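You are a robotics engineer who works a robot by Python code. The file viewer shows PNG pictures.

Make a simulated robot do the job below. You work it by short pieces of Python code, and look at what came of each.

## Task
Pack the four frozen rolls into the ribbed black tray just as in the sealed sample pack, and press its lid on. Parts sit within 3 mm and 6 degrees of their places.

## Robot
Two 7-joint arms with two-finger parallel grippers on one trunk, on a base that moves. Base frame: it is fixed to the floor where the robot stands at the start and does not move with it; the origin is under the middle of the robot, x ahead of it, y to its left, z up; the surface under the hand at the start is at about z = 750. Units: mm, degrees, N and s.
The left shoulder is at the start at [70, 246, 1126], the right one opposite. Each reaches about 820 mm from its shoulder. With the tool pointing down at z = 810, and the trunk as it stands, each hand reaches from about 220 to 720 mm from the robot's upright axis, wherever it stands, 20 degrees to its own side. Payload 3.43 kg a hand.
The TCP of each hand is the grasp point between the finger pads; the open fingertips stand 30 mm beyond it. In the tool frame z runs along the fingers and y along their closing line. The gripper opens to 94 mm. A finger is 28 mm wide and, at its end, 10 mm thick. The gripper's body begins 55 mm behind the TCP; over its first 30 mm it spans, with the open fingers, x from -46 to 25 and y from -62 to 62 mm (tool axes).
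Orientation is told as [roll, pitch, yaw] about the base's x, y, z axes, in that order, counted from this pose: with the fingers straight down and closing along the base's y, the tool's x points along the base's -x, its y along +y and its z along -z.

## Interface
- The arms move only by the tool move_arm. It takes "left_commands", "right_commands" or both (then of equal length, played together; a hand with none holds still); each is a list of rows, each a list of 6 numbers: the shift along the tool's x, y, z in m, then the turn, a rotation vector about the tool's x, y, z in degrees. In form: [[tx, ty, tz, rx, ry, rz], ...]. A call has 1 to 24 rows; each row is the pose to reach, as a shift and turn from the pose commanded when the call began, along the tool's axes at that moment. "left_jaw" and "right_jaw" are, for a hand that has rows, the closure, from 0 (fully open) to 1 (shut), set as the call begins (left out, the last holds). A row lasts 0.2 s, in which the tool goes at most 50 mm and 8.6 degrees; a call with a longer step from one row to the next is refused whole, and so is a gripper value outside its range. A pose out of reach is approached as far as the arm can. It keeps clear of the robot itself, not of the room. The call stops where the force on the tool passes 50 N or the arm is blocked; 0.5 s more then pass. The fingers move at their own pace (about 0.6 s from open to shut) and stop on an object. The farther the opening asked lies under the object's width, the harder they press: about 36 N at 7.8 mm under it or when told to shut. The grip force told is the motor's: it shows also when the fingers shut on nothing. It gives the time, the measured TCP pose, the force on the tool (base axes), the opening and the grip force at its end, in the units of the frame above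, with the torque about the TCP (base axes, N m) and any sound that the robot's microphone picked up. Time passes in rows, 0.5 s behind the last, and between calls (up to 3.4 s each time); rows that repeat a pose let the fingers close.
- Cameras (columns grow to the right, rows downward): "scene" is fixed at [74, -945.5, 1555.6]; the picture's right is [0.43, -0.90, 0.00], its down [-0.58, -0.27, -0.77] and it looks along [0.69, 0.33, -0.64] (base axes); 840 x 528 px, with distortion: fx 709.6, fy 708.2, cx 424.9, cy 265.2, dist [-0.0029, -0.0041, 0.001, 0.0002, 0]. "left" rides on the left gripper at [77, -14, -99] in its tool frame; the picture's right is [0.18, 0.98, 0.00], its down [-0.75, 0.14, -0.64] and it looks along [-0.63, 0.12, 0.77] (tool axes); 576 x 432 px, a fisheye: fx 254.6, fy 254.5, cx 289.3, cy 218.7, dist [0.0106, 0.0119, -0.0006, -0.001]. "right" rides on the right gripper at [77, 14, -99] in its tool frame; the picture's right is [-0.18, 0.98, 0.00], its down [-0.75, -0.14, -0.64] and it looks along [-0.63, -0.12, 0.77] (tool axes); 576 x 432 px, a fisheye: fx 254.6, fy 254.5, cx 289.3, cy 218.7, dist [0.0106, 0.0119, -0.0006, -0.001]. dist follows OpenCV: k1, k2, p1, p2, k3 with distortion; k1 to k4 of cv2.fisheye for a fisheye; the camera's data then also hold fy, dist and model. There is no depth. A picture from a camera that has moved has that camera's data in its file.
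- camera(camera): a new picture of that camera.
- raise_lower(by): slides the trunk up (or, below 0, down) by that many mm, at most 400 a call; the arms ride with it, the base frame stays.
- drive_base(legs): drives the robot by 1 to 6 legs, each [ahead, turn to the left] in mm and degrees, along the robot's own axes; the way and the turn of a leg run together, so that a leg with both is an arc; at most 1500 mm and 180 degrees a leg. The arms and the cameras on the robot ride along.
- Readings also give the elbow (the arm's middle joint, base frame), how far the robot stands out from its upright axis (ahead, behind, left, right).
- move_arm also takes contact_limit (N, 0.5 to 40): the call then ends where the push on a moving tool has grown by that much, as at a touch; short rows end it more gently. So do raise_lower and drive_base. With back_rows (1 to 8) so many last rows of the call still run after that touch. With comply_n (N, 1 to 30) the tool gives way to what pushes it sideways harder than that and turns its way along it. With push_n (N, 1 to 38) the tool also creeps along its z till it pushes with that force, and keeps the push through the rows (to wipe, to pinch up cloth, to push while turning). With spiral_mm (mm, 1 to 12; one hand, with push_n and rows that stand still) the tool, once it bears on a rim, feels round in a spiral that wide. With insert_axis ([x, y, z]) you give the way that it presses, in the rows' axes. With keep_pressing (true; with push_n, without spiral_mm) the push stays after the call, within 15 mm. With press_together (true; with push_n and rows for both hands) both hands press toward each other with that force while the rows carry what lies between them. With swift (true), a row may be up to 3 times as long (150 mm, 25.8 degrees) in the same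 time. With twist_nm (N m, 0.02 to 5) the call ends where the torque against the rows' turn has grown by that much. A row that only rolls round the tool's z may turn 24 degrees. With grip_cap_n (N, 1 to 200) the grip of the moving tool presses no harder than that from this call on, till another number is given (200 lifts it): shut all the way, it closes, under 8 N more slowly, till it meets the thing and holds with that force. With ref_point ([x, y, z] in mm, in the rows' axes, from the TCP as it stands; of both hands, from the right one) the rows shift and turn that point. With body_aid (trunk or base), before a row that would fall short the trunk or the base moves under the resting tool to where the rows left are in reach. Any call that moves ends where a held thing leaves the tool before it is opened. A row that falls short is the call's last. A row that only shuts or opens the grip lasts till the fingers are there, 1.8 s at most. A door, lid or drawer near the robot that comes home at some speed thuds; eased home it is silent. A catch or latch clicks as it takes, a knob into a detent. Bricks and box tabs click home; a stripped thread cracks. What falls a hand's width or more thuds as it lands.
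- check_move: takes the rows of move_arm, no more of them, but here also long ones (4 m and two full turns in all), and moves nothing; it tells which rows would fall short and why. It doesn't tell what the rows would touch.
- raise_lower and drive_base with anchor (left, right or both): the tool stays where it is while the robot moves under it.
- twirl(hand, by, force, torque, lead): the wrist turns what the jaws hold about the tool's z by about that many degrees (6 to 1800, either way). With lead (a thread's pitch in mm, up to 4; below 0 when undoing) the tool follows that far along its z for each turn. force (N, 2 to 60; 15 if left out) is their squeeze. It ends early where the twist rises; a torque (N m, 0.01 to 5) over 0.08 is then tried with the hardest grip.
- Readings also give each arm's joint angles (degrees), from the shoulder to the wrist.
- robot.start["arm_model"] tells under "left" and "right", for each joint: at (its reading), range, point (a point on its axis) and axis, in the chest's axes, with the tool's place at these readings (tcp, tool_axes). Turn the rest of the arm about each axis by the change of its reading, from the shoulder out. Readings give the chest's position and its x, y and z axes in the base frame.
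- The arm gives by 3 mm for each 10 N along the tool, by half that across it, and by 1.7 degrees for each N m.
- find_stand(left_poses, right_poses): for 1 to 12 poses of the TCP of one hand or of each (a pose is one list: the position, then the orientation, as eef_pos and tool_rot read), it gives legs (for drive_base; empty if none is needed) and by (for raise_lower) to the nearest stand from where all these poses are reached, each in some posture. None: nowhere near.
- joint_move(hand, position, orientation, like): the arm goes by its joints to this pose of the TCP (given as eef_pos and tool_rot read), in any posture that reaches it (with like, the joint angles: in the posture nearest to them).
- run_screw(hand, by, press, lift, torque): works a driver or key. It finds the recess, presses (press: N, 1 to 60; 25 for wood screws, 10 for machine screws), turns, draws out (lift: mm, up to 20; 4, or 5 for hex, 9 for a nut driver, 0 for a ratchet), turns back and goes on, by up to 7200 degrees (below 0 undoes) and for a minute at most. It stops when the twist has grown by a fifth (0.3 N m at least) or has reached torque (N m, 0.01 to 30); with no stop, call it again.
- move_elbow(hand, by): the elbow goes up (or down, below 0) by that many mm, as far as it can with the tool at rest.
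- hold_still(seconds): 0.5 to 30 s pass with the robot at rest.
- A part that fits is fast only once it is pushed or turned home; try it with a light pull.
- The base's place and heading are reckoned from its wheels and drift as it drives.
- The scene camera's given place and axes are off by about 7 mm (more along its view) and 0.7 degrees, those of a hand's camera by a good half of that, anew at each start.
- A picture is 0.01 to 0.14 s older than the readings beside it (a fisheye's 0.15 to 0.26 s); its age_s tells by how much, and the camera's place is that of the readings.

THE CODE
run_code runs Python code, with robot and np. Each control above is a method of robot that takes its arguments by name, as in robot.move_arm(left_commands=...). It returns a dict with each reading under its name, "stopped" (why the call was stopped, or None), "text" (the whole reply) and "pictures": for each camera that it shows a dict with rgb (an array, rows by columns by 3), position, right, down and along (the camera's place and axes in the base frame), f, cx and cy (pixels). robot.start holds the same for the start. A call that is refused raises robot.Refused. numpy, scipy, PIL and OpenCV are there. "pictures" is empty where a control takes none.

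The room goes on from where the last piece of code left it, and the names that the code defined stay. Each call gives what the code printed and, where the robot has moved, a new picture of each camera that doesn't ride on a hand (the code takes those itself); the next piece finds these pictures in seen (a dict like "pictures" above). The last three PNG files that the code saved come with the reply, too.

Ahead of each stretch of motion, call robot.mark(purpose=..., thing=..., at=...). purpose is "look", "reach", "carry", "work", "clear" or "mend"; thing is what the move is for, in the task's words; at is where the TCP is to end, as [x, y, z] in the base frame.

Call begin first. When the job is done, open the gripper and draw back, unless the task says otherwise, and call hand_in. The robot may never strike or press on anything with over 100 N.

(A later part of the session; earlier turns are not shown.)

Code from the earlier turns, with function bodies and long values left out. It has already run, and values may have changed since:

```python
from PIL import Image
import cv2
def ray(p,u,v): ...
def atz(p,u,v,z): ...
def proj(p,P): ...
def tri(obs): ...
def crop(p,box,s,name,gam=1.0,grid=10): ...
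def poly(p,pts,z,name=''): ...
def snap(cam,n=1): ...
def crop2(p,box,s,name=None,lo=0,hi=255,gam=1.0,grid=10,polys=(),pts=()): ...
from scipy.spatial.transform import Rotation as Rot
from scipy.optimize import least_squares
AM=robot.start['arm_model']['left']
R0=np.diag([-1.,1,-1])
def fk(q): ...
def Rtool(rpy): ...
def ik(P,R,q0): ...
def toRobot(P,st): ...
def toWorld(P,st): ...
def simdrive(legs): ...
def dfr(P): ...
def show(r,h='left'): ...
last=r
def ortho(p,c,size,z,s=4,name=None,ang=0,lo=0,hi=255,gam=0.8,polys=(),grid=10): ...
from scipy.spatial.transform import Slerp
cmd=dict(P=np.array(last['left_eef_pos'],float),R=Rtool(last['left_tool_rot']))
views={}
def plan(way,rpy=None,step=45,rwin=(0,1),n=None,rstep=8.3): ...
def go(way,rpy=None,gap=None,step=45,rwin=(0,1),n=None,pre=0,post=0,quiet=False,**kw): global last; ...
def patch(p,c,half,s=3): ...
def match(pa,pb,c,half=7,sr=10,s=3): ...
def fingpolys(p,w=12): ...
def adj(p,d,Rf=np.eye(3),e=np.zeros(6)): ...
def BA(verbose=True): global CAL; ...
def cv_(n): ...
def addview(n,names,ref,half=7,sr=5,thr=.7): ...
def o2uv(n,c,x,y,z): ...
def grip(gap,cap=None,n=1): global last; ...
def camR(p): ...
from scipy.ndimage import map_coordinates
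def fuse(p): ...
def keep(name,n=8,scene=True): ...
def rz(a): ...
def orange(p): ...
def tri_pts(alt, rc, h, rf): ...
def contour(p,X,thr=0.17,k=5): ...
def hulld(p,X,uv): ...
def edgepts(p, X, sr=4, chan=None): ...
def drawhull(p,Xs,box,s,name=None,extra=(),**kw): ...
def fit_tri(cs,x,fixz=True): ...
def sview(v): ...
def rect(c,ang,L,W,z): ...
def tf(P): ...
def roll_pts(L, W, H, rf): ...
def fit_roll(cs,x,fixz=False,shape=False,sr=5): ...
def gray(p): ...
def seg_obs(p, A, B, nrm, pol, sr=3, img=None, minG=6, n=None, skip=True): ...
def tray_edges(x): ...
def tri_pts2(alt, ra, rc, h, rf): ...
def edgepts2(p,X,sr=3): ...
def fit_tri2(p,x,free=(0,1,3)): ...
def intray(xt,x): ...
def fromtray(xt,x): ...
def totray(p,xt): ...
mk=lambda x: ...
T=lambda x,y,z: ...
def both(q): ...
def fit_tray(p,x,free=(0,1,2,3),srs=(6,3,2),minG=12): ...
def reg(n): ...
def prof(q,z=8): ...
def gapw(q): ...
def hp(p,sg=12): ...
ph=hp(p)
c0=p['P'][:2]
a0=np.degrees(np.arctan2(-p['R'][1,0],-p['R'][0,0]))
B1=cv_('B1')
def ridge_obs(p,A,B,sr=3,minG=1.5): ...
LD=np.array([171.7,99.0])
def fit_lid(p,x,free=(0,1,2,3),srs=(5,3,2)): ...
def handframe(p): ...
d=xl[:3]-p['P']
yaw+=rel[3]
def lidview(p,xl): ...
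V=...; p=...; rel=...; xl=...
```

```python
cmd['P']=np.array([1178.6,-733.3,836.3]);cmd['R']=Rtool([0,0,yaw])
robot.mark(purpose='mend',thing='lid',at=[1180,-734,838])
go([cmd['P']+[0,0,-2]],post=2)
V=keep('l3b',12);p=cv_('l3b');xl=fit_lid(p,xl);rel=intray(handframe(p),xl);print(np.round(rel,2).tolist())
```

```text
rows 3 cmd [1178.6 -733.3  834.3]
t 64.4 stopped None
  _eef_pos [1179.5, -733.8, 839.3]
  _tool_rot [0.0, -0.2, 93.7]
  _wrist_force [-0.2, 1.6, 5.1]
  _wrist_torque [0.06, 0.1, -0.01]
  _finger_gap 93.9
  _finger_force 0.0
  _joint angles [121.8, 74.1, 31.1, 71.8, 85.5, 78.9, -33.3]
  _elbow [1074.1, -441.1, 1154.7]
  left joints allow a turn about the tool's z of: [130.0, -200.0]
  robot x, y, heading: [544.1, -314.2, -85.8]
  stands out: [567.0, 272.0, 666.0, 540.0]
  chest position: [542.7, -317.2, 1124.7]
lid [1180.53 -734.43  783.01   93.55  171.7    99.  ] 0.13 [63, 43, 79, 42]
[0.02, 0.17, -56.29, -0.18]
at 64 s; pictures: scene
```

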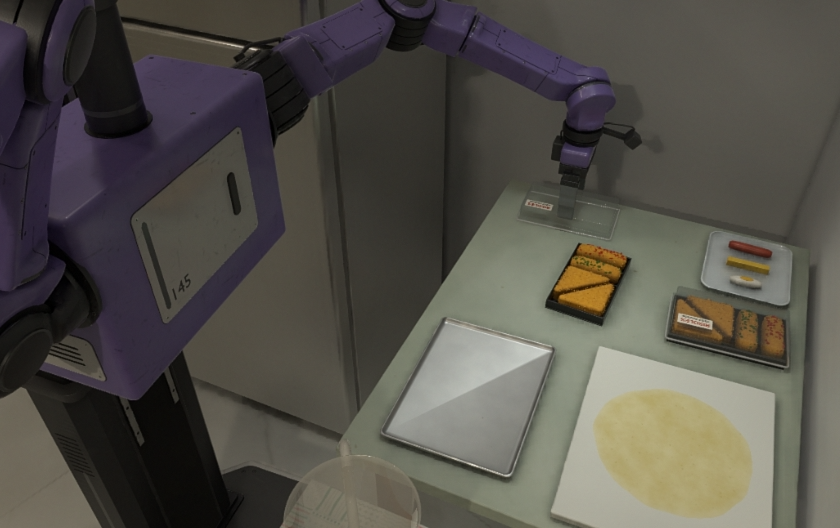

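```python
ux=rz(xl[3]-90)@[1,0,0];uy=rz(xl[3])@[1,0,0]
c0=np.array([1178.6,-733.3,836.3])
Rlev=Rtool([0,0,yaw]);Rtilt=Rot.from_rotvec(uy*4,degrees=True).as_matrix()@Rlev
def gorows(poses,**kw):
    global last
    rows=[list(map(float,np.r_[cmd['R'].T@(np.array(P)-cmd['P'])/1000,Rot.from_matrix(cmd['R'].T@R).as_rotvec(degrees=True)])) for P,R in poses]
    last=robot.move_arm(left_commands=rows,**kw)
    if last['stopped'] is None: cmd['P']=np.array(poses[-1][0],float);cmd['R']=poses[-1][1]
    else: cmd['P']=np.array(last['left_eef_pos'],float)-[1,-.5,3];cmd['R']=Rtool(last['left_tool_rot'])
    show(last)
Z=np.array([0,0,1.])
gorows([(c0+Z*5,Rlev),(c0+Z*8+ux*6,Rtilt),(c0+Z*5+ux*8,Rtilt),(c0-Z*1.8+ux*8,Rtilt),(c0-Z*1.8+ux*5,Rtilt),(c0-Z*1.8+ux*2,Rtilt),(c0-Z*1.8-ux*.5,Rtilt)])
V=keep('l5',12);p=cv_('l5');xl0=xl.copy();xl=fit_lid(p,xl)
for s in (-1,1): print(np.round(intray(xl,np.r_[p['P']+p['R']@[0,s*p['gap']/2,30],0]),2).tolist())
_=crop2(V,(150,0,450,290),4,'b.png',0,230,0.9,20)
_=crop2(hp(p),(190,130,390,230),7,'a.png',30,230)
```

```text
t 66.4 stopped None
  _eef_pos [1179.9, -732.4, 840.2]
  _tool_rot [4.1, 0.0, 93.7]
  _wrist_force [0.8, 0.1, 0.7]
  _wrist_torque [0.01, -0.06, 0.03]
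  _finger_gap 93.9
  _finger_force 0.0
  _joint angles [120.3, 74.2, 32.3, 69.3, 90.1, 80.4, -37.9]
  _elbow [1075.1, -443.6, 1151.3]
  left joints allow a turn about the tool's z of: [130.0, -210.0]
  robot x, y, heading: [544.1, -314.2, -85.9]
  stands out: [566.0, 272.0, 676.0, 539.0]
  chest position: [542.7, -317.5, 1125.4]
lid [1178.28 -733.96  783.89   93.87  171.7    99.  ] 0.21 [32, 43, 79, 43]
[1.25, -46.79, 22.68, -93.87]
[1.48, 46.87, 29.41, -93.87]
at 66 s; pictures: scene, b.png, a.png
```

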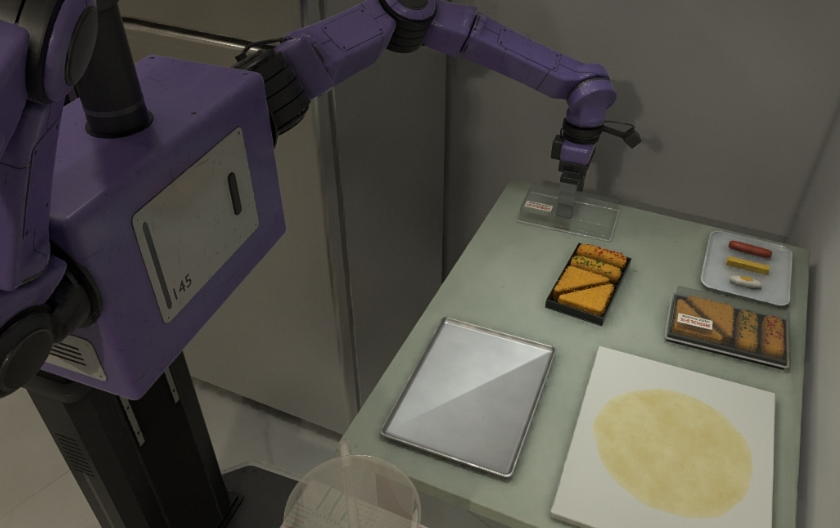

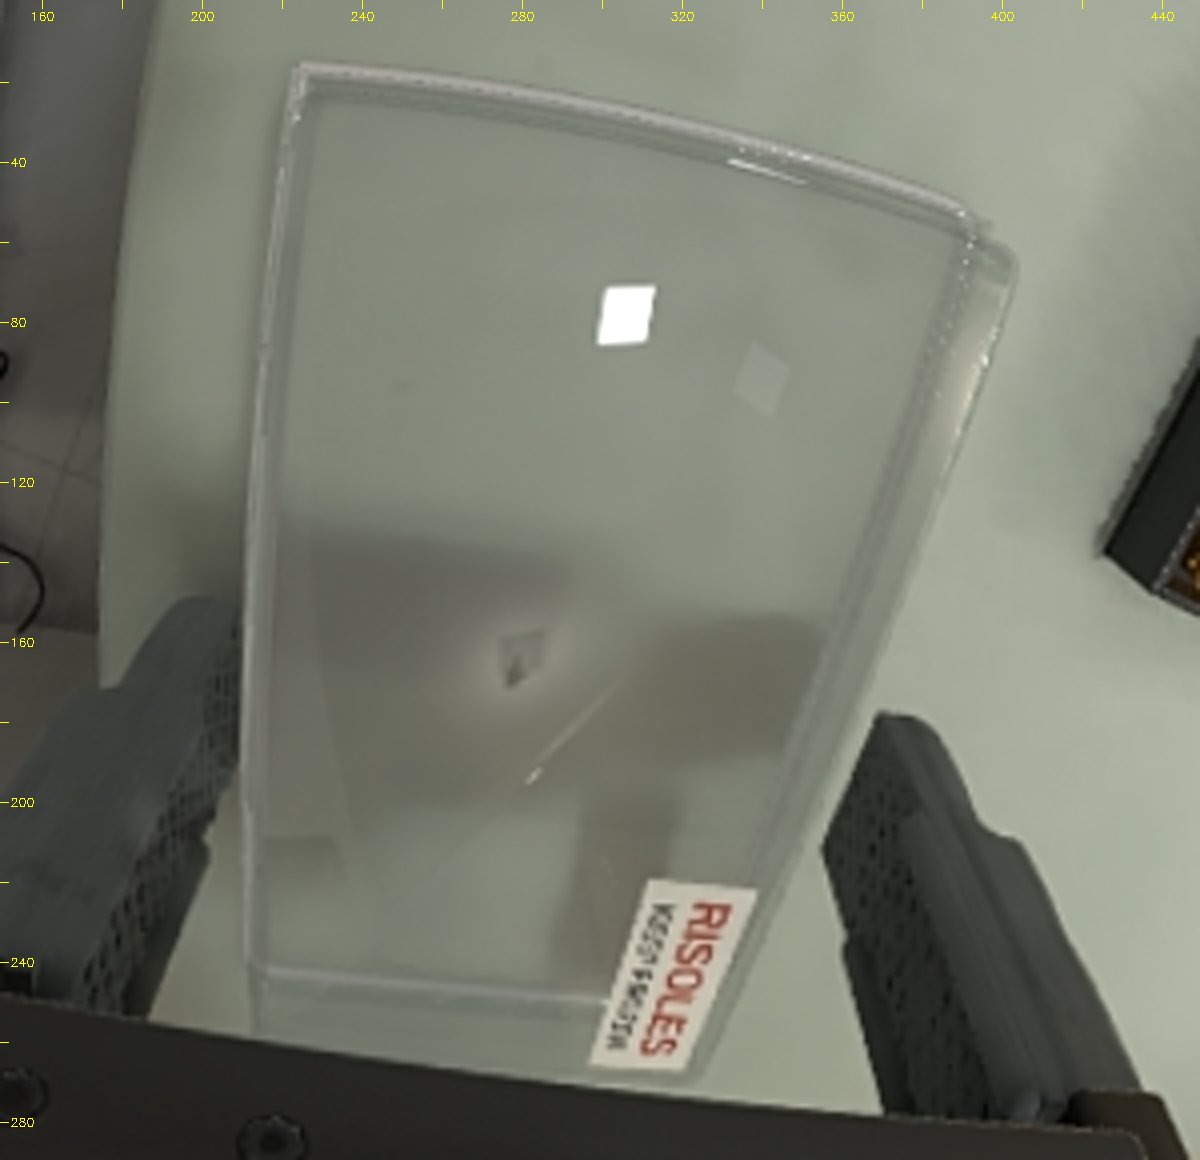

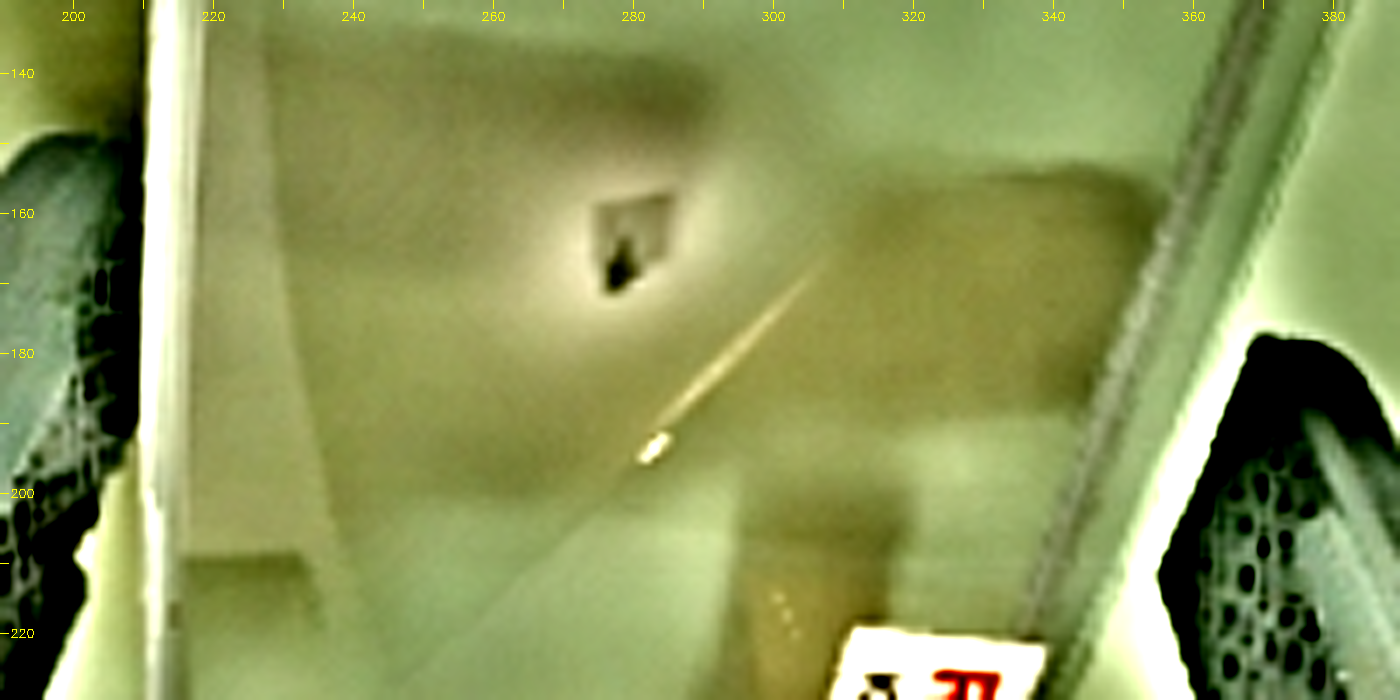

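```python
def lab_edges(p,c):
    # fit label corners (tool-independent image points) from its four edges
    img=p['f32'].mean(-1);c=np.array(c,float)
    for it in range(2):
        Ls=[]
        for i in range(4):
            a,b=c[i],c[(i+1)%4];d=(b-a)/np.linalg.norm(b-a);n=np.array([d[1],-d[0]]);n*=np.sign(n@(a-c.mean(0)))
            t=np.linspace(.12,.88,30);o=np.arange(-2.5,2.51,.05);G=(a+t[:,None]*(b-a))[:,None]+n*o[None,:,None]
            I=map_coordinates(img,[G[...,1],G[...,0]],order=3);D=I[:,:-10]-I[:,10:];k=np.polyfit(t,o[D.argmax(1)+5],1)
            Ls.append(np.cross(np.r_[a+n*k[1],1],np.r_[b+n*k.sum(),1]))
        c=np.array([(lambda v:v[:2]/v[2])(np.cross(Ls[i-1],Ls[i])) for i in range(4)])
    return c
LV={};LC={}
lab0=np.array([[26.5,19.7,27.5],[26.5,40,27.5],[77,40,27.5],[77,19.7,27.5]])
for n,x in (('lpre',[1180.13,-734.39,781.56,93.39]),('l2',[1181.19,-734.86,782.26,93.5]),('l3',[1180.63,-734.31,782.98,93.59]),('l3b',[1180.53,-734.43,783.01,93.55]),('l5',xl)):
    LV[n]=totray(cv_(n),np.array(x));LC[n]=lab_edges(LV[n],proj(LV[n],lab0))
    with np.printoptions(precision=2): print(n,np.array([atz(LV[n],*u,27.5)[:2] for u in LC[n]]).ravel(),LV[n]['position'])
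import matplotlib;matplotlib.use('Agg');import matplotlib.pyplot as plt
fig,ax=plt.subplots(4,1,figsize=(13,12))
for n in ('l2','l3b','l5'):
    q=LV[n]
    for k,(sg,xr_) in enumerate(((-1,(-50,-25)),(1,(-50,-25)),(-1,(25,60)),(-1,(-8,8)))):
        y=np.arange(36,52,.05)*sg;x=np.arange(*xr_,.5);P=np.stack(np.broadcast_arrays(x[None],y[:,None],27.),-1).reshape(-1,3);uv=proj(q,P)
        I=map_coordinates(q['f32'][...,1],[uv[:,1],uv[:,0]],order=3).reshape(len(y),-1).mean(1);ax[k].plot(y,I/I[0],label=n);ax[k].grid(True)
ax[0].legend();plt.tight_layout();plt.savefig('a.png',dpi=90)
def fgap(n):
    p=cv_(n);o=[]
    for s in (-1,1):
        A=p['P']+p['R']@[-8,s*47,30];B=p['P']+p['R']@[10,s*47,30]
        t,uv,N=seg_obs(p,A,B,p['R']@[0,-s,0],1,2,n=30,skip=False)
        q=dict(p);q['position']=p['R'].T@(p['position']-p['P'])
        for k in ('right','down','along'): q[k]=p['R'].T@p[k]
        o.append(np.mean([atz(q,*u,30)[1] for u in uv]))
    return np.round(o+[o[1]-o[0]],2).tolist()
for n in ('gpre','rpre','N1','lpre','l2','l3b'): print(n,views[n]['gap'],fgap(n))
```

```text
lpre [26.54 20.29 26.98 39.71 76.03 41.25 75.7  20.25] [-80.4  -12.99 174.44]
l2 [27.02 20.34 26.79 40.05 75.76 39.99 76.23 20.15] [-78.75 -13.56 159.34]
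l3 [26.92 20.19 26.76 39.91 76.97 39.97 80.55 20.11] [-78.48 -14.04 154.79]
l3b [26.75 20.15 26.74 39.93 77.14 39.91 80.58 20.13] [-78.47 -14.17 154.59]
l5 [26.66 21.08 26.52 40.76 75.21 40.58 75.82 20.67] [-76.88 -22.78 153.28]
Traceback (most recent call last):
  File "code57", line 19, in <module>
    import matplotlib;matplotlib.use('Agg');import matplotlib.pyplot as plt
    ^^^^^^^^^^^^^^^^^
ModuleNotFoundError: No module named 'matplotlib'
at 66 s; pictures: none, as the robot has not moved
```

```python
can=np.full((1000,1300,3),255,np.uint8)
for n,col in (('l2',(0,150,0)),('l3b',(0,0,255)),('l5',(255,0,0))):
    q=LV[n]
    for k,(sg,xr_) in enumerate(((-1,(-60,-30)),(1,(-60,-30)),(-1,(25,50)),(-1,(-8,8)))):
        y=np.arange(36,52,.05)*sg;x=np.arange(*xr_,.5);P=np.stack(np.broadcast_arrays(x[None],y[:,None],27.),-1).reshape(-1,3);uv=proj(q,P)
        I=map_coordinates(q['f32'][...,1],[uv[:,1],uv[:,0]],order=3).reshape(len(y),-1).mean(1)
        pts=np.c_[(abs(y)-36)*80+10,250*k+150-np.clip((I/I[0]-1)*600,-95,140)];cv2.polylines(can,[pts.astype(np.int32)],False,col,1,cv2.LINE_AA)
for y in range(36,53):
    cv2.line(can,((y-36)*80+10,0),((y-36)*80+10,1000),(210,210,210));cv2.putText(can,str(y),((y-36)*80+12,14),0,.45,(0,0,0))
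Image.fromarray(can).save('a.png')
def fgap(n):
    p=cv_(n);o=[]
    for s in (-1,1):
        A=p['P']+p['R']@[-8,s*47,30];B=p['P']+p['R']@[10,s*47,30]
        t,uv,N=seg_obs(p,A,B,p['R']@[0,-s,0],1,2,n=30,skip=False)
        q=dict(p);q['position']=p['R'].T@(p['position']-p['P'])
        for k in ('right','down','along'): q[k]=p['R'].T@p[k]
        o.append(np.mean([atz(q,*u,30)[1] for u in uv]))
    return np.round(o+[o[1]-o[0]],2).tolist()
for n in ('gpre','rpre','N1','lpre','l2','l3b'): print(n,views[n]['gap'],fgap(n))
```

```text
gpre 94.2 [-47.2, 47.28, 94.48]
rpre 94.2 [-47.18, 47.25, 94.44]
N1 93.9 [-46.98, 45.79, 92.77]
lpre 93.9 [-47.0, 47.2, 94.2]
l2 93.9 [-47.0, 47.19, 94.19]
l3b 93.9 [-47.03, 47.17, 94.21]
at 66 s; pictures: a.png
```

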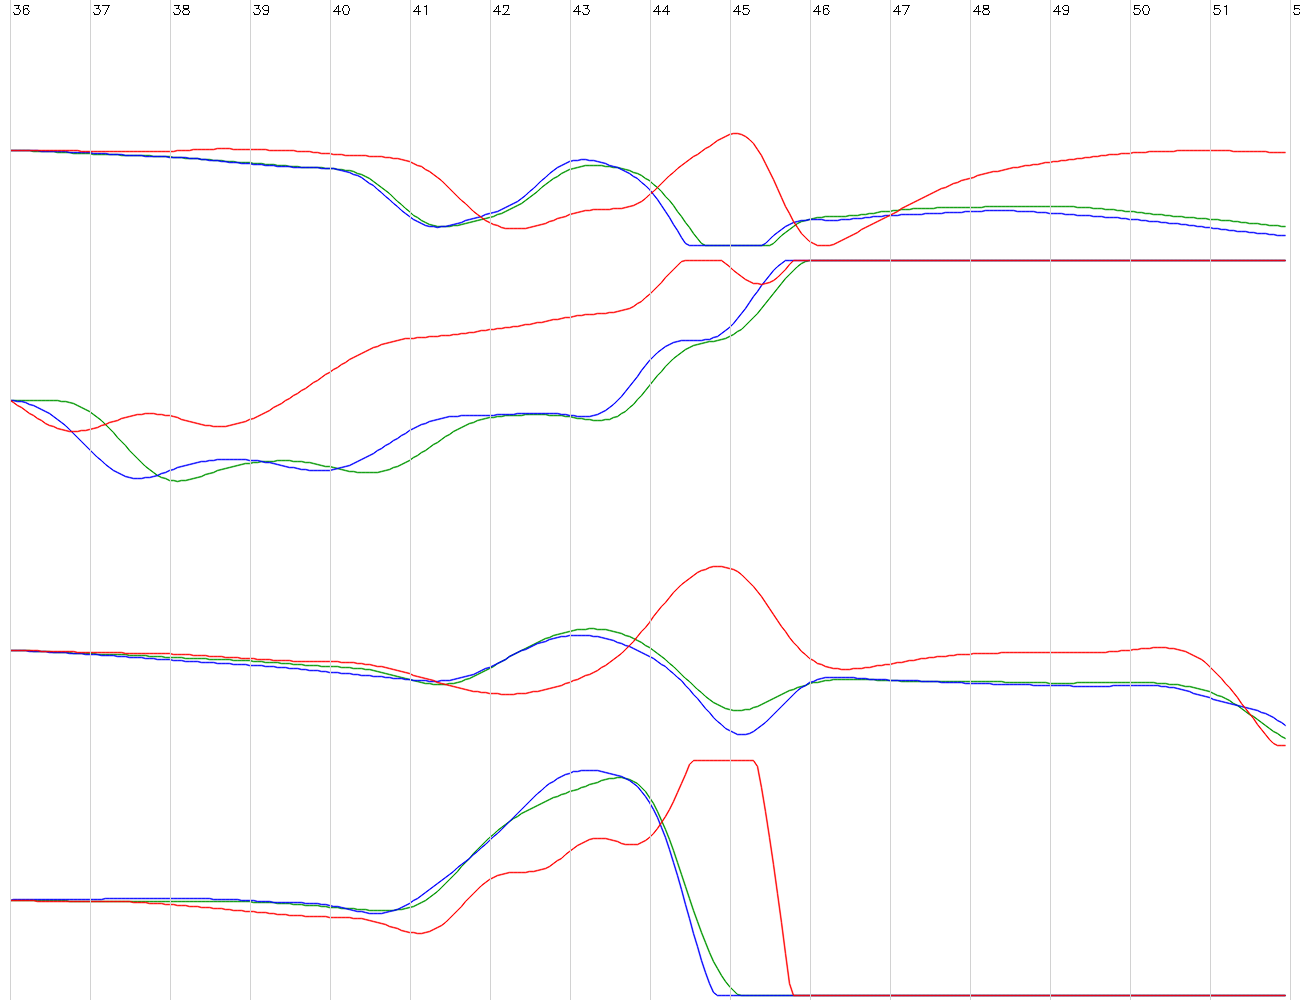

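```python
AMR=robot.start['arm_model']['right']
def fkr(q):
    R=np.eye(3);t=np.zeros(3);pts=[]
    for i in range(7):
        a=np.array(AMR['axis'][i]);a/=np.linalg.norm(a);p_=np.array(AMR['point'][i]);pts.append(R@p_+t)
        Ri=Rot.from_rotvec(a*np.radians(q[i]-AMR['at'][i])).as_matrix();t=R@(p_-Ri@p_)+t;R=R@Ri
    C=np.array(last['chest axes']).T;o=np.array(last['chest position'])
    return C@(R@np.array(AMR['tcp'])+t)+o,C@R@np.array(AMR['tool_axes']).T,np.array(pts)@C.T+o
def ikr(P,R,q0):
    lo,hi=np.array(AMR['range']).T
    def f(q):
        p_,r,_=fkr(q);return np.concatenate([p_-P,200*Rot.from_matrix(r@R.T).as_rotvec(),0.03*(q-q0)*np.array([1,1,1,1,.5,.5,.3])])
    s=least_squares(f,q0,bounds=(lo,hi));return s.x,np.linalg.norm(s.fun[:6])
def rpose(Cp,th,ph,g=40):
    t,f=np.radians([th,ph]);d=np.array([np.sin(t)*np.cos(f),np.sin(t)*np.sin(f),-np.cos(t)]);s=np.array([-np.sin(f),np.cos(f),0]);u=np.cross(d,s)
    return np.array(Cp)-30*d+g/2*u-13.3*s,np.array([s,u,d]).T
cmdR=dict(P=np.array(last['right_eef_pos'],float),R=Rtool(last['right_tool_rot']))
def mkrows(c,poses): return [list(map(float,np.r_[c['R'].T@(np.array(P)-c['P'])/1000,Rot.from_matrix(c['R'].T@R).as_rotvec(degrees=True)])) for P,R in poses]
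print(cmdR['P'],last['right_joint angles'])
for th,ph in ((48,-20),(45,-25),(50,-12)):
    Pp,Rp=rpose([916,-690,801],th,ph);Pq,_=rpose([911,-810,808],th,ph)
    sl=Slerp([0,1],Rot.from_matrix([cmdR['R'],Rp]))
    poses=[([220,-630,1062],cmdR['R']),([380,-660,1062],cmdR['R']),([540,-680,1062],sl(.2).as_matrix()),([700,-690,980],sl(.6).as_matrix()),(Pp+[-40,0,40],Rp),(Pp,Rp),(Pp+[0,0,42],Rp),(Pq+[0,0,35],Rp),(Pq,Rp)]
    print(th,ph,robot.check_move(right_commands=mkrows(cmdR,poses))['text'])
    q=np.array(last['right_joint angles'])
    for P,R in poses:
        q,e=ikr(np.array(P,float),R,q);print('  ',np.array(P,float),q,round(e,1),fkr(q)[2][3])
```

```text
[  83.6 -573.1 1060.8] [162.1, -19.3, -69.0, 133.6, 47.1, -71.7, -62.5]
48 -20 right hand would fall short: row 1, 2, 3, 4, 5, 6, 7, 8, 9 (row 1: the arm would meet the robot's body; short by 146.0 mm and 0.0 degrees; the last pose is in reach with the trunk moved by -50.0 mm; with body_aid the robot looks for a place from which the rows are in reach)
   [ 220. -630. 1062.] [170.  -23.  -39.8 132.6  50.2 -77.8 -33.3] 41.1 [ 403.2 -468.2 1391.3]
   [ 380. -660. 1062.] [170.  -23.   -5.2 119.3  52.4 -84.1   5.9] 78.1 [ 418.6 -472.6 1383.9]
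   [ 540. -680. 1062.] [170.    8.3  38.9 121.    6.5 -57.2  62.2] 0.0 [ 284.7 -479.8 1406.4]
   [ 700. -690.  980.] [153.3 -11.   46.3 110.8   8.4 -19.4  59.1] 0.0 [ 389.5 -543.5 1366.5]
   [ 863.1 -699.4  875.9] [109.8 -23.   54.3  82.8  44.9  21.4 -10.7] 0.0 [ 455.9 -642.5 1196.2]
   [ 903.1 -699.4  835.9] [ 84.4 -23.   65.7  67.3  44.5  33.1 -44. ] 0.0 [ 459.  -648.1 1088.6]
   [ 903.1 -699.4  877.9] [ 89.2 -21.2  69.8  71.4  48.1  36.9 -47.6] 0.0 [ 452.  -654.8 1111.6]
   [ 898.1 -819.4  877.9] [ 76.1 -23.   84.9  43.5  68.3  38.4 -96.2] 0.2 [ 460.8 -641.3 1061.9]
   [ 898.1 -819.4  842.9] [ 68.5 -23.   89.9  41.5  60.2  37.4 -98.8] 4.9 [ 460.1 -631.6 1032.2]
45 -25 right hand would fall short: row 1, 2, 3, 4, 5, 6, 7, 8, 9 (row 1: the arm would meet the robot's body; short by 146.0 mm and 0.0 degrees; the last pose is in reach with the trunk moved by -100.0 mm; with body_aid the robot looks for a place from which the rows are in reach)
   [ 220. -630. 1062.] [170.  -23.  -39.8 132.6  50.2 -77.8 -33.3] 41.1 [ 403.2 -468.2 1391.3]
   [ 380. -660. 1062.] [170.  -23.   -5.2 119.3  52.4 -84.1   5.9] 78.1 [ 418.6 -472.6 1383.9]
   [ 540. -680. 1062.] [170.    8.1  39.3 120.9   5.7 -57.5  64.1] 0.0 [ 285.8 -479.7 1406.5]
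   [ 700. -690.  980.] [155.1 -12.9  46.6 110.3   6.1 -20.8  66.4] 0.0 [ 398.2 -534.2 1368.4]
   [ 864.  -699.1  876.4] [107.5 -23.   57.7  81.5  52.5  29.9 -21.6] 0.0 [ 456.9 -644.2 1187.8]
   [ 904.  -699.1  836.4] [ 78.2 -23.   72.7  65.8  38.4  45.  -50.7] 0.1 [ 459.7 -642.7 1064.5]
   [ 904.  -699.1  878.4] [ 82.5 -21.6  76.7  69.7  40.7  49.4 -53.5] 0.0 [ 454.4 -650.4 1085.1]
   [ 899.  -819.1  878.4] [ 73.7 -23.   89.9  45.6  53.3  45.3 -88.2] 5.5 [ 460.7 -639.  1053.9]
   [ 899.  -819.1  843.4] [ 68.8 -23.   90.   43.9  50.5  41.9 -88.3] 10.0 [ 460.2 -632.1 1033.5]
50 -12 right hand would fall short: row 1, 2, 3, 4, 5, 6, 7, 8, 9 (row 1: the arm would meet the robot's body; short by 146.0 mm and 0.0 degrees; the last pose is in reach with the trunk moved by -50.0 mm; with body_aid the robot looks for a place from which the rows are in reach)
   [ 220. -630. 1062.] [170.  -23.  -39.8 132.6  50.2 -77.8 -33.3] 41.1 [ 403.2 -468.2 1391.3]
   [ 380. -660. 1062.] [170.  -23.   -5.2 119.3  52.4 -84.1   5.9] 78.1 [ 418.6 -472.6 1383.9]
   [ 540. -680. 1062.] [170.    8.1  38.4 120.8   8.  -57.5  59.3] 0.0 [ 285.4 -480.  1406.4]
   [ 700. -690.  980.] [150.8  -9.   45.9 110.3  12.8 -20.7  49.3] 0.0 [ 380.4 -555.7 1362.3]
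   [ 863.3 -700.9  875.6] [111.  -23.   50.8  81.8  34.3   9.8   1.9] 0.0 [ 454.8 -641.9 1200.5]
   [ 903.3 -700.9  835.6] [ 87.8 -23.   61.2  66.3  58.4  20.6 -51.2] 0.0 [ 458.2 -650.2 1101.5]
   [ 903.3 -700.9  877.6] [ 92.9 -21.   65.2  70.6  62.6  24.1 -55. ] 0.0 [ 450.3 -656.2 1126.4]
   [ 898.3 -820.9  877.6] [  74.7  -23.    87.1   39.5   83.2   37.5 -118.3] 0.5 [ 460.7 -639.9 1056.8]
   [ 898.3 -820.9  842.6] [  68.7  -23.    90.    37.9   78.4   35.5 -120.3] 6.0 [ 460.2 -631.9 1032.9]
at 66 s; pictures: scene
```

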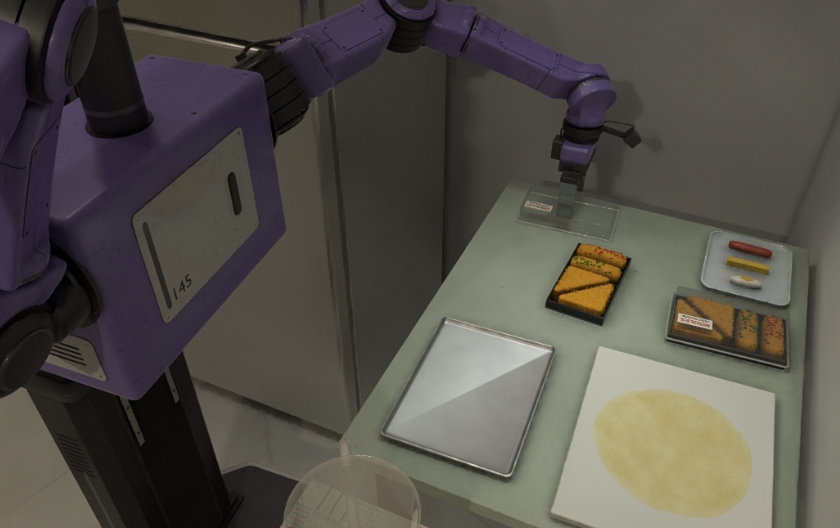

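```python
def fkg(A,q,st):
    R=np.eye(3);t=np.zeros(3);pts=[]
    for i in range(7):
        a=np.array(A['axis'][i]);a/=np.linalg.norm(a);p_=np.array(A['point'][i]);pts.append(R@p_+t)
        Ri=Rot.from_rotvec(a*np.radians(q[i]-A['at'][i])).as_matrix();t=R@(p_-Ri@p_)+t;R=R@Ri
    C=rz(st[3]);o=np.array(st[:3])
    return C@(R@np.array(A['tcp'])+t)+o,C@R@np.array(A['tool_axes']).T,np.array(pts)@C.T+o
def ikg(A,P,R,q0,st):
    lo,hi=np.array(A['range']).T;lo=lo+2;hi=hi-2
    def f(q):
        p_,r,_=fkg(A,q,st);return np.concatenate([p_-P,200*Rot.from_matrix(r@R.T).as_rotvec(),0.03*(q-q0)*np.array([1,1,1,1,.5,.5,.1])])
    s=least_squares(f,np.clip(q0,lo,hi),bounds=(lo,hi));return s.x,np.linalg.norm(s.fun[:6])
def rpy(R): return Rot.from_matrix(R@R0.T).as_euler('xyz',degrees=True)
Pp,Rp=rpose([916,-690,801],40,-12);Pq,_=rpose([911,-810,808],40,-12)
print(robot.find_stand(left_poses=[[1098,-706,826,0,0,-2.4],[1093,-826,865,0,0,-2.4],[1093,-826,833,0,0,-2.4]],right_poses=[np.r_[P,rpy(Rp)].tolist() for P in (Pp,Pq,Pq+[0,0,32])])['text'])
for st in ([546,-335,1126,-75],[546,-335,1126,-71],[546,-335,1126,-67]):
    print(st)
    q=np.array([110.5,56.8,38.9,72.7,92.5,73.7,-111.8])
    for P in ([1098,-706,826],[1093,-826,865],[1093,-826,833]):
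        q,e=ikg(AM,np.array(P,float),Rtool([0,0,-2.4]),q,st);print('  L',q,round(e,1),fkg(AM,q,st)[2][3])
    for th,ph in ((40,-2.4),(36,-15)):
        Pp,Rp=rpose([916,-690,801],th,ph);Pq,_=rpose([911,-810,808],th,ph);q=np.array([100,-15,50,60,40,40,-40.])
        for P in (Pp,Pq+[0,0,32],Pq):
            q,e=ikg(AMR,P,Rp,q,st);print('  R',th,ph,q,round(e,1),fkg(AMR,q,st)[2][3])
```

```text
legs: [[0.0, -90.0], [-150.0, 0.0], [0.0, 90.0]]
by: -100.0
[546, -335, 1126, -75]
  L [ 115.9   64.3   38.    90.    82.    73.1 -110.2] 0.0 [1082.3 -406.4 1166.7]
  L [ 105.7   40.6   44.5   59.4   97.3   80.  -122.3] 0.0 [1028.6 -516.7 1168.6]
  L [ 101.6   39.3   44.2   57.2   99.5   76.1 -121.8] 0.0 [1025. -524. 1153.]
  R 40 -2.4 [ 93.5 -13.5  61.2  73.1  80.2  28.  -75. ] 0.0 [ 487.4 -708.7 1128.7]
  R 40 -2.4 [  89.8  -11.2   68.    52.2  106.6   39.4 -119.7] 0.0 [ 479.  -713.8 1114.1]
  R 40 -2.4 [  85.8  -12.7   66.8   48.6  107.4   37.4 -122.1] 0.0 [ 484.9 -708.3 1094.2]
  R 36 -15 [ 96.8 -17.8  59.6  73.1  69.8  36.1 -54.1] 0.0 [ 504.7 -695.7 1142.8]
  R 36 -15 [ 93.3 -13.7  64.8  54.5  93.3  41.  -93.2] 0.0 [ 489.3 -707.4 1129.2]
  R 36 -15 [ 89.3 -15.1  63.2  51.4  93.   38.5 -93.8] 0.0 [ 494.7 -703.1 1109.2]
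[546, -335, 1126, -71]
  L [ 112.5   55.9   39.7   85.9   87.    71.2 -111.1] 0.0 [1074.8 -410.2 1173. ]
  L [ 102.4   32.2   45.6   51.9  100.1   81.4 -125.6] 0.0 [1013.8 -517.3 1160.7]
  L [  98.4   30.9   45.4   49.3  102.    78.1 -125.4] 0.0 [1009.8 -523.7 1143.2]
  R 40 -2.4 [ 96.6  -9.4  58.5  78.2  75.8  25.7 -65.4] 0.0 [ 495.9 -723.9 1143.3]
  R 40 -2.4 [  92.6   -4.5   65.6   60.1  105.3   35.7 -112.7] 0.0 [ 476.4 -736.2 1127.1]
  R 40 -2.4 [  88.8   -5.8   64.4   57.   105.9   33.4 -114.3] 0.0 [ 482.  -732.4 1107.5]
  R 36 -15 [ 99.3 -13.5  57.7  78.   66.4  35.3 -46.9] 0.0 [ 512.7 -710.8 1154.9]
  R 36 -15 [ 96.1  -7.5  62.5  62.   91.1  38.4 -85.9] 0.0 [ 488.9 -728.4 1142.9]
  R 36 -15 [ 92.4  -8.8  60.9  59.2  90.4  35.8 -85.6] 0.0 [ 494.4 -725.4 1123.4]
[546, -335, 1126, -67]
  L [ 109.3   48.1   41.9   81.3   90.7   70.6 -112.7] 0.0 [1066.1 -411.4 1173.9]
  L [  98.6   23.4   46.9   42.4  101.9   84.3 -130.2] 0.0 [ 995.1 -518.2 1147. ]
  L [  94.4   21.9   46.8   39.1  103.5   81.5 -130.3] 0.0 [ 989.7 -524.  1127.1]
  R 40 -2.4 [100.   -5.7  55.3  83.   70.5  23.5 -54.8] 0.0 [ 506.7 -736.5 1159.2]
  R 40 -2.4 [  95.6    1.6   62.7   67.   103.9   32.2 -105.9] 0.0 [ 476.9 -755.4 1140.8]
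  R 40 -2.4 [  91.9    0.3   61.4   64.3  104.2   29.7 -107. ] 0.0 [ 482.7 -752.8 1121.6]
  R 36 -15 [101.8  -9.5  55.6  82.8  62.9  34.6 -39.7] 0.0 [ 522.1 -724.2 1167.1]
  R 36 -15 [ 99.   -1.8  59.9  68.6  88.8  36.  -78.8] 0.0 [ 491.  -746.5 1156.7]
  R 36 -15 [ 95.4  -3.1  58.2  66.1  87.6  33.3 -77.7] 0.0 [ 497.1 -744.5 1137.8]
at 66 s; pictures: scene
```

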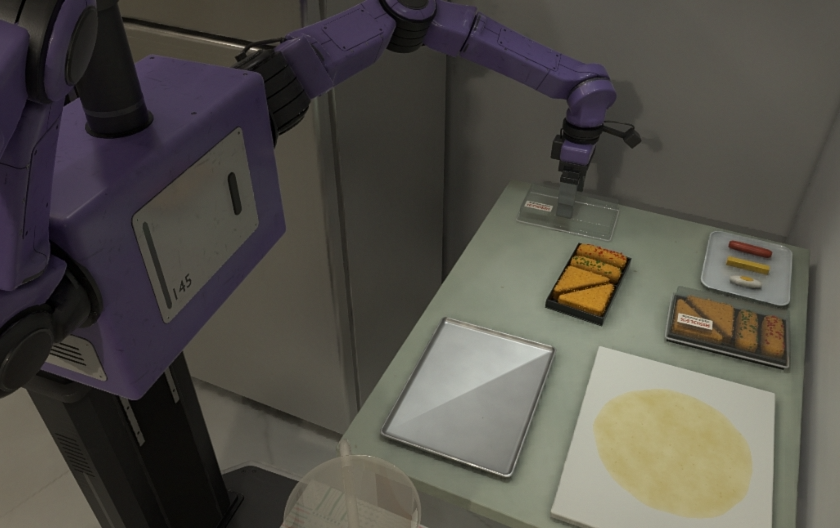

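```python
lc=np.array([1177.6,-734,783]);la=93.8
tgt=lc+rz(la)@[-67,0,0];tgt[2]=839.4
c=tgt-[1,-.5,3]
robot.mark(purpose='reach',thing='lid',at=tgt.tolist())
Rl=Rtool([0,0,la]);sl=Slerp([0,1],Rot.from_matrix([cmd['R'],Rl]))
go([cmd['P']+ux*1.5+Z*10],step=12)
go([cmd['P']+Z*6,c+Z*14,c+Z*1.0],[0,0,la],gap=74,step=26,rwin=(0,.6))
V=keep('d0',12);p=cv_('d0');xl=fit_lid(p,np.r_[lc,la]);rel0=intray(handframe(p),xl);print(np.round(rel0,2).tolist())
_=crop2(V,(0,0,576,432),2,'b.png',0,230,0.9,20)
```

```text
rows 1 cmd [1179.6 -733.2  844.5]
t 67.3 stopped None
  _eef_pos [1180.6, -734.0, 849.5]
  _tool_rot [4.1, 0.0, 93.7]
  _wrist_force [0.3, 0.1, 0.2]
  _wrist_torque [0.01, -0.02, 0.0]
  _finger_gap 93.9
  _finger_force 0.0
  _joint angles [122.0, 74.6, 32.0, 69.3, 89.0, 82.1, -38.5]
  _elbow [1073.1, -438.9, 1153.4]
  left joints allow a turn about the tool's z of: [130.0, -210.0]
  robot x, y, heading: [544.1, -314.3, -85.9]
  stands out: [566.0, 272.0, 678.0, 539.0]
  chest position: [542.8, -317.6, 1125.4]
rows 5 cmd [1181.  -800.4  837.4]
t 68.8 stopped None
  _eef_pos [1185.9, -800.5, 843.2]
  _tool_rot [0.1, 0.2, 93.9]
  _wrist_force [-0.2, -0.4, 0.0]
  _wrist_torque [-0.02, -0.01, 0.01]
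  _finger_gap 73.5
  _finger_force 0.1
  _joint angles [105.6, 58.6, 38.3, 50.9, 100.2, 79.2, -41.1]
  _elbow [1043.9, -519.0, 1147.4]
  left joints allow a turn about the tool's z of: [130.0, -210.0]
  robot x, y, heading: [544.1, -314.2, -85.9]
  stands out: [632.0, 272.0, 666.0, 539.0]
  chest position: [542.8, -317.3, 1125.4]
lid [1176.83 -737.45  783.97   93.85  171.7    99.  ] 0.13 [16, 43, 44, 0]
[63.48, 4.7, -58.74, -0.07]
at 69 s; pictures: scene, b.png
```

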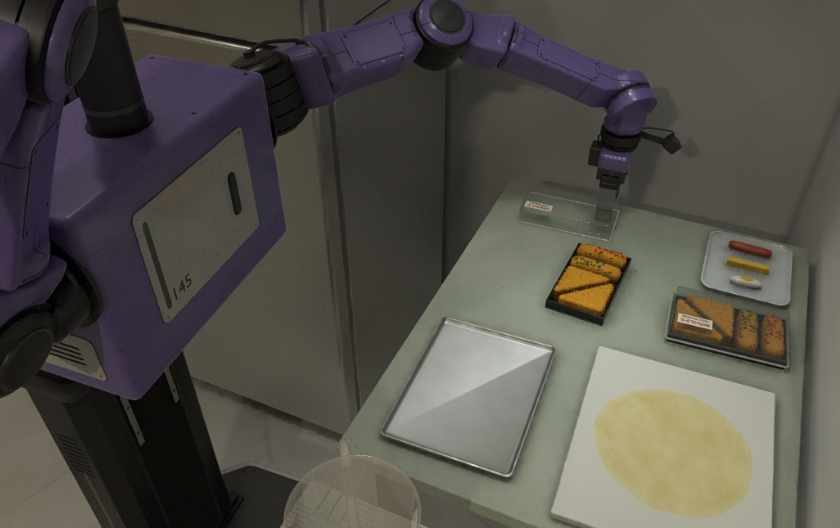

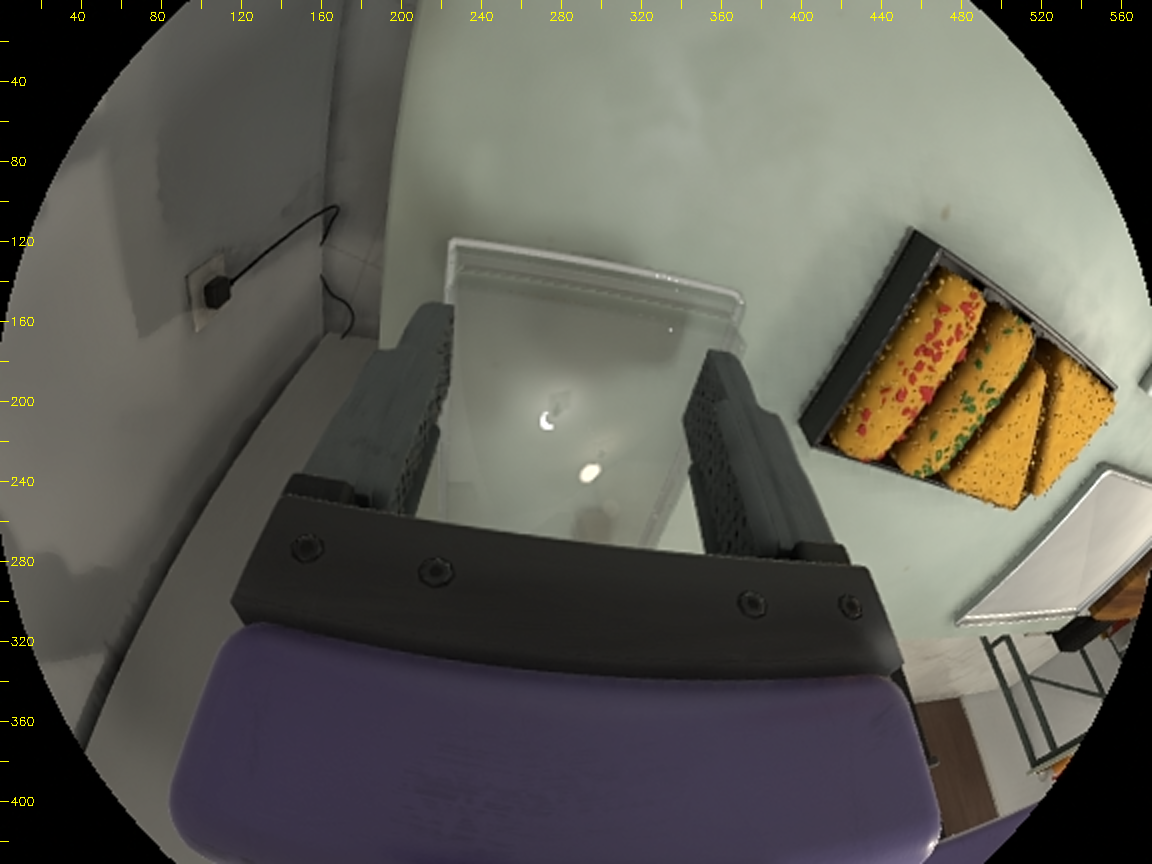

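```python
go([cmd['P']+[-3,-3.5,-1],cmd['P']+[-3,-3.5,-3.5]],step=4)
V=keep('d1',8);p=cv_('d1');xl=fit_lid(p,xl);rel0=intray(handframe(p),xl);print(np.round(rel0,2).tolist())
goal=np.array([1000.5,-706,783]);ga=177.6
def arc(xl,goal,ga,f0,f1,n):
    da=ga-xl[3];M=rz(da)[:2,:2];C=np.r_[np.linalg.solve(np.eye(2)-M,goal[:2]-M@xl[:2]),0];o=p['P']-cmd['P']
    w=np.minimum(1,np.minimum(np.arange(1,n+1),np.arange(n,0,-1))/2);f=f0+(f1-f0)*np.cumsum(w)/w.sum()
    return [(C+rz(da*g)@(p['P']-C)-o,rz(da*g)@cmd['R']) for g in f],C
ps,C=arc(xl,goal,ga,0,.33,5);print(C,ps[-1][0])
robot.mark(purpose='carry',thing='lid',at=(goal+rz(ga)@[-67,0,56.4]).tolist())
gorows(ps,push_n=5)
V=keep('d2',8);p=cv_('d2');xl=fit_lid(p,fromtray(handframe(p),rel0));rel=intray(handframe(p),xl);print(np.round(rel,2).tolist())
_=crop2(V,(0,0,576,432),2,'b.png',0,230,0.9,20)
```

```text
rows 2 cmd [1178.  -803.9  833.9]
t 69.6 stopped None
  _eef_pos [1181.2, -801.8, 839.5]
  _tool_rot [0.0, 0.2, 93.9]
  _wrist_force [0.2, 0.6, 1.9]
  _wrist_torque [0.02, -0.06, -0.05]
  _finger_gap 73.5
  _finger_force 0.0
  _joint angles [105.0, 58.1, 38.6, 51.0, 100.4, 78.6, -40.3]
  _elbow [1042.6, -521.3, 1146.4]
  left joints allow a turn about the tool's z of: [130.0, -210.0]
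  robot x, y, heading: [544.1, -314.3, -85.9]
  stands out: [635.0, 272.0, 661.0, 539.0]
  chest position: [542.3, -317.1, 1125.4]
lid [1175.48 -736.64  783.56   94.09  171.7    99.  ] 0.22 [17, 43, 34, 0]
[66.12, 1.92, -56.01, 0.19]
[1070.8 -819.3    0. ] [1157.6 -754.4  833.9]
t 71.2 stopped None
  _eef_pos [1161.3, -753.2, 839.3]
  _tool_rot [0.0, 0.2, 121.2]
  _wrist_force [1.3, -1.2, 5.4]
  _wrist_torque [-0.09, 0.1, 0.03]
  _finger_gap 73.4
  _finger_force 0.1
  _joint angles [120.1, 70.9, 31.8, 72.4, 87.6, 77.2, -2.4]
  _elbow [1069.8, -455.0, 1159.5]
  left joints allow a turn about the tool's z of: [170.0, -170.0]
  robot x, y, heading: [544.1, -314.3, -85.9]
  stands out: [569.0, 272.0, 656.0, 539.0]
  chest position: [542.2, -317.4, 1125.4]
lid [1162.59 -758.87  789.66  120.61  171.7    99.  ] 0.89 [11, 0, 15, 1]
[-4.76, 1.5, -50.44, -0.57]
at 71 s; pictures: scene, b.png
```

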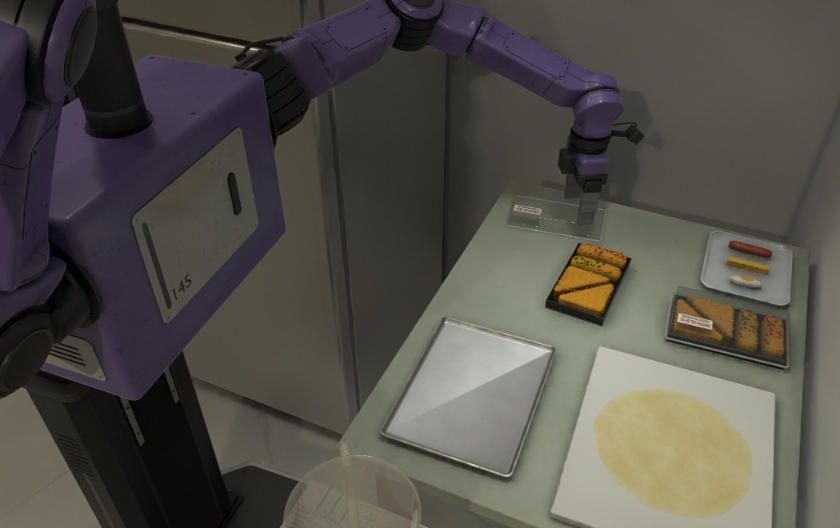

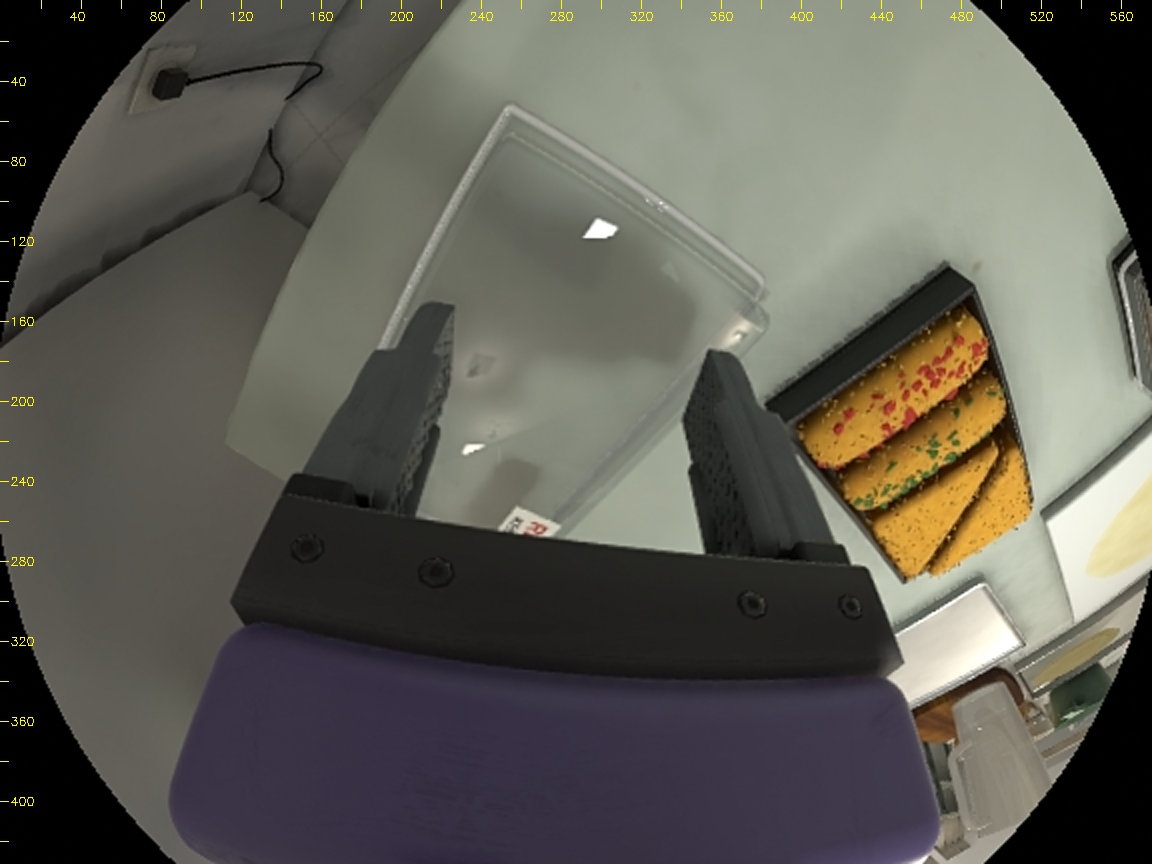

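```python
A=atz(p,255,51.5,783);B=atz(p,383,139,783);d=B-A;la=np.degrees(np.arctan2(d[1],d[0]))%360-90;print(A,B,la)
xl=fit_lid(p,np.r_[(A+B)/2+rz(la)@[85.85,0,0],la]);xtn=fit_tray(p,[996,-822,797.2,-2.4],(0,1,3))
def clearance(x,xt):
    Lp=rect(x,x[3],175,102,0)[:,:2];Tp=rect(xt,xt[3],165.7,93,0)[:,:2]
    return -max([cv2.pointPolygonTest(Lp.astype(np.float32),tuple(map(float,t)),True) for t in Tp]+[cv2.pointPolygonTest(Tp.astype(np.float32),tuple(map(float,t)),True) for t in Lp])
def lidarc(xl,goal,ga,fs):
    da=ga-xl[3];M=rz(da)[:2,:2];C=np.r_[np.linalg.solve(np.eye(2)-M,goal[:2]-M@xl[:2]),0]
    print('centre in lid frame',rz(xl[3]).T@(C-xl[:3]))
    return [np.r_[C+rz(da*g)@(xl[:3]-C),xl[3]+da*g] for g in fs]
for goal in (np.array([1000.5,-706,783]),np.array([985,-702,783])):
    for x in lidarc(xl,goal,177.6,np.linspace(0,1,8)): print(x,round(clearance(x,xtn),1))
print(atz(cv_('S'),510.5,178.5,776),atz(cv_('S'),400,351,776))
```

```text
[1224.2 -796.   783. ] [1126.7 -811.1  783. ] 98.80839769934352
lid [1162.19 -717.63  783.38   98.58  171.7    99.  ] 0.12 [54, 43, 45, 14]
tray [ 996.98 -822.25  797.2    -2.32  165.7    93.     18.  ] 0.16 [14, 0, 38, 44]
centre in lid frame [ -78.1  100.7 -783.4]
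[1162.2 -717.6  783.4   98.6] 37.8
[1142.4 -702.2  783.4  109.9] 32.3
[1120.  -690.9  783.4  121.2] 27.5
[1095.9 -684.3  783.4  132.4] 23.5
[1070.9 -682.5  783.4  143.7] 20.6
[1046.  -685.6  783.4  155. ] 18.7
[1022.3 -693.6  783.4  166.3] 18.1
[1000.5 -706.   783.4  177.6] 18.7
centre in lid frame [ -83.9  111.8 -783.4]
[1162.2 -717.6  783.4   98.6] 37.8
[1140.8 -700.4  783.4  109.9] 31.4
[1116.4 -687.6  783.4  121.2] 26.1
[1090.  -679.9  783.4  132.4] 22.2
[1062.6 -677.5  783.4  143.7] 19.7
[1035.3 -680.5  783.4  155. ] 18.9
[1009.1 -688.7  783.4  166.3] 20.1
[ 985.  -702.   783.4  177.6] 22.0
[1259.1 -593.2  776. ] [ 729.3 -602.7  776. ]
at 71 s; pictures: none, as the robot has not moved
```

```python
def resync(off=(2,-.5,3.5)):
    cmd['P']=np.array(last['left_eef_pos'],float)-off
print(cmd['P'],last['left_eef_pos'],rpy(cmd['R']))
cmd['P'][2]=833.3
al=6.4
hc=np.array([-38.8,-55.7,43.])
pre=fromtray(xl,np.r_[hc+[-8,-7,0],-90-al]);print(pre)
off=np.array([2.5,0.5,4.3]);c=pre[:3]-off
way=[cmd['P']+Z*22,c+Z*28,c+Z*18]
rows,P,_=plan(way,[0,0,pre[3]],rwin=(.12,1));print(robot.check_move(left_commands=rows)['text']);print(P[:4])
robot.mark(purpose='mend',thing='lid',at=pre[:3].tolist())
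go(way,[0,0,pre[3]],rwin=(.12,1),gap=94)
V=keep('e0',8);p=cv_('e0');xl=fit_lid(p,xl);print(intray(xl,handframe(p)),p['P']-cmd['P'])
_=crop2(V,(0,0,576,432),2,'b.png',0,230,0.9,20)
_=crop2(p,(0,0,576,432),2,'b.png',0,230,0.9,20,polys=[rect(xl,xl[3],*LD,xl[2])])
```

```text
[1157.6 -754.4  833.9] [1161.3, -753.2, 839.3] [  0.    0.  121.4]
[1231.2 -754.6  826.4    2.2]
every row is in reach
[[1157.6 -754.4  835.7]
 [1157.7 -754.4  840.4]
 [1158.7 -754.4  846.3]
 [1162.7 -754.4  850.5]]
rows 17 cmd [1228.7 -755.1  840.1]
t 75.2 stopped None
  _eef_pos [1231.1, -753.2, 843.6]
  _tool_rot [0.1, 0.2, 2.2]
  _wrist_force [0.3, -0.3, -0.4]
  _wrist_torque [-0.02, 0.03, 0.0]
  _finger_gap 93.7
  _finger_force 0.1
  _joint angles [107.8, 64.8, 36.7, 50.3, 98.4, 80.5, -139.5]
  _elbow [1056.6, -489.8, 1146.4]
  left joints allow a turn about the tool's z of: [30.0, -310.0]
  robot x, y, heading: [544.1, -314.3, -85.9]
  stands out: [549.0, 272.0, 714.0, 539.0]
  chest position: [542.7, -317.8, 1125.4]
lid [1159.69 -717.09  788.34   97.52  171.7    99.  ] 0.14 [30, 17, 79, 8]
[-46.2 -66.4  54.5 -95.3] [2.9 0.8 2.8]
at 75 s; pictures: scene, b.png
```

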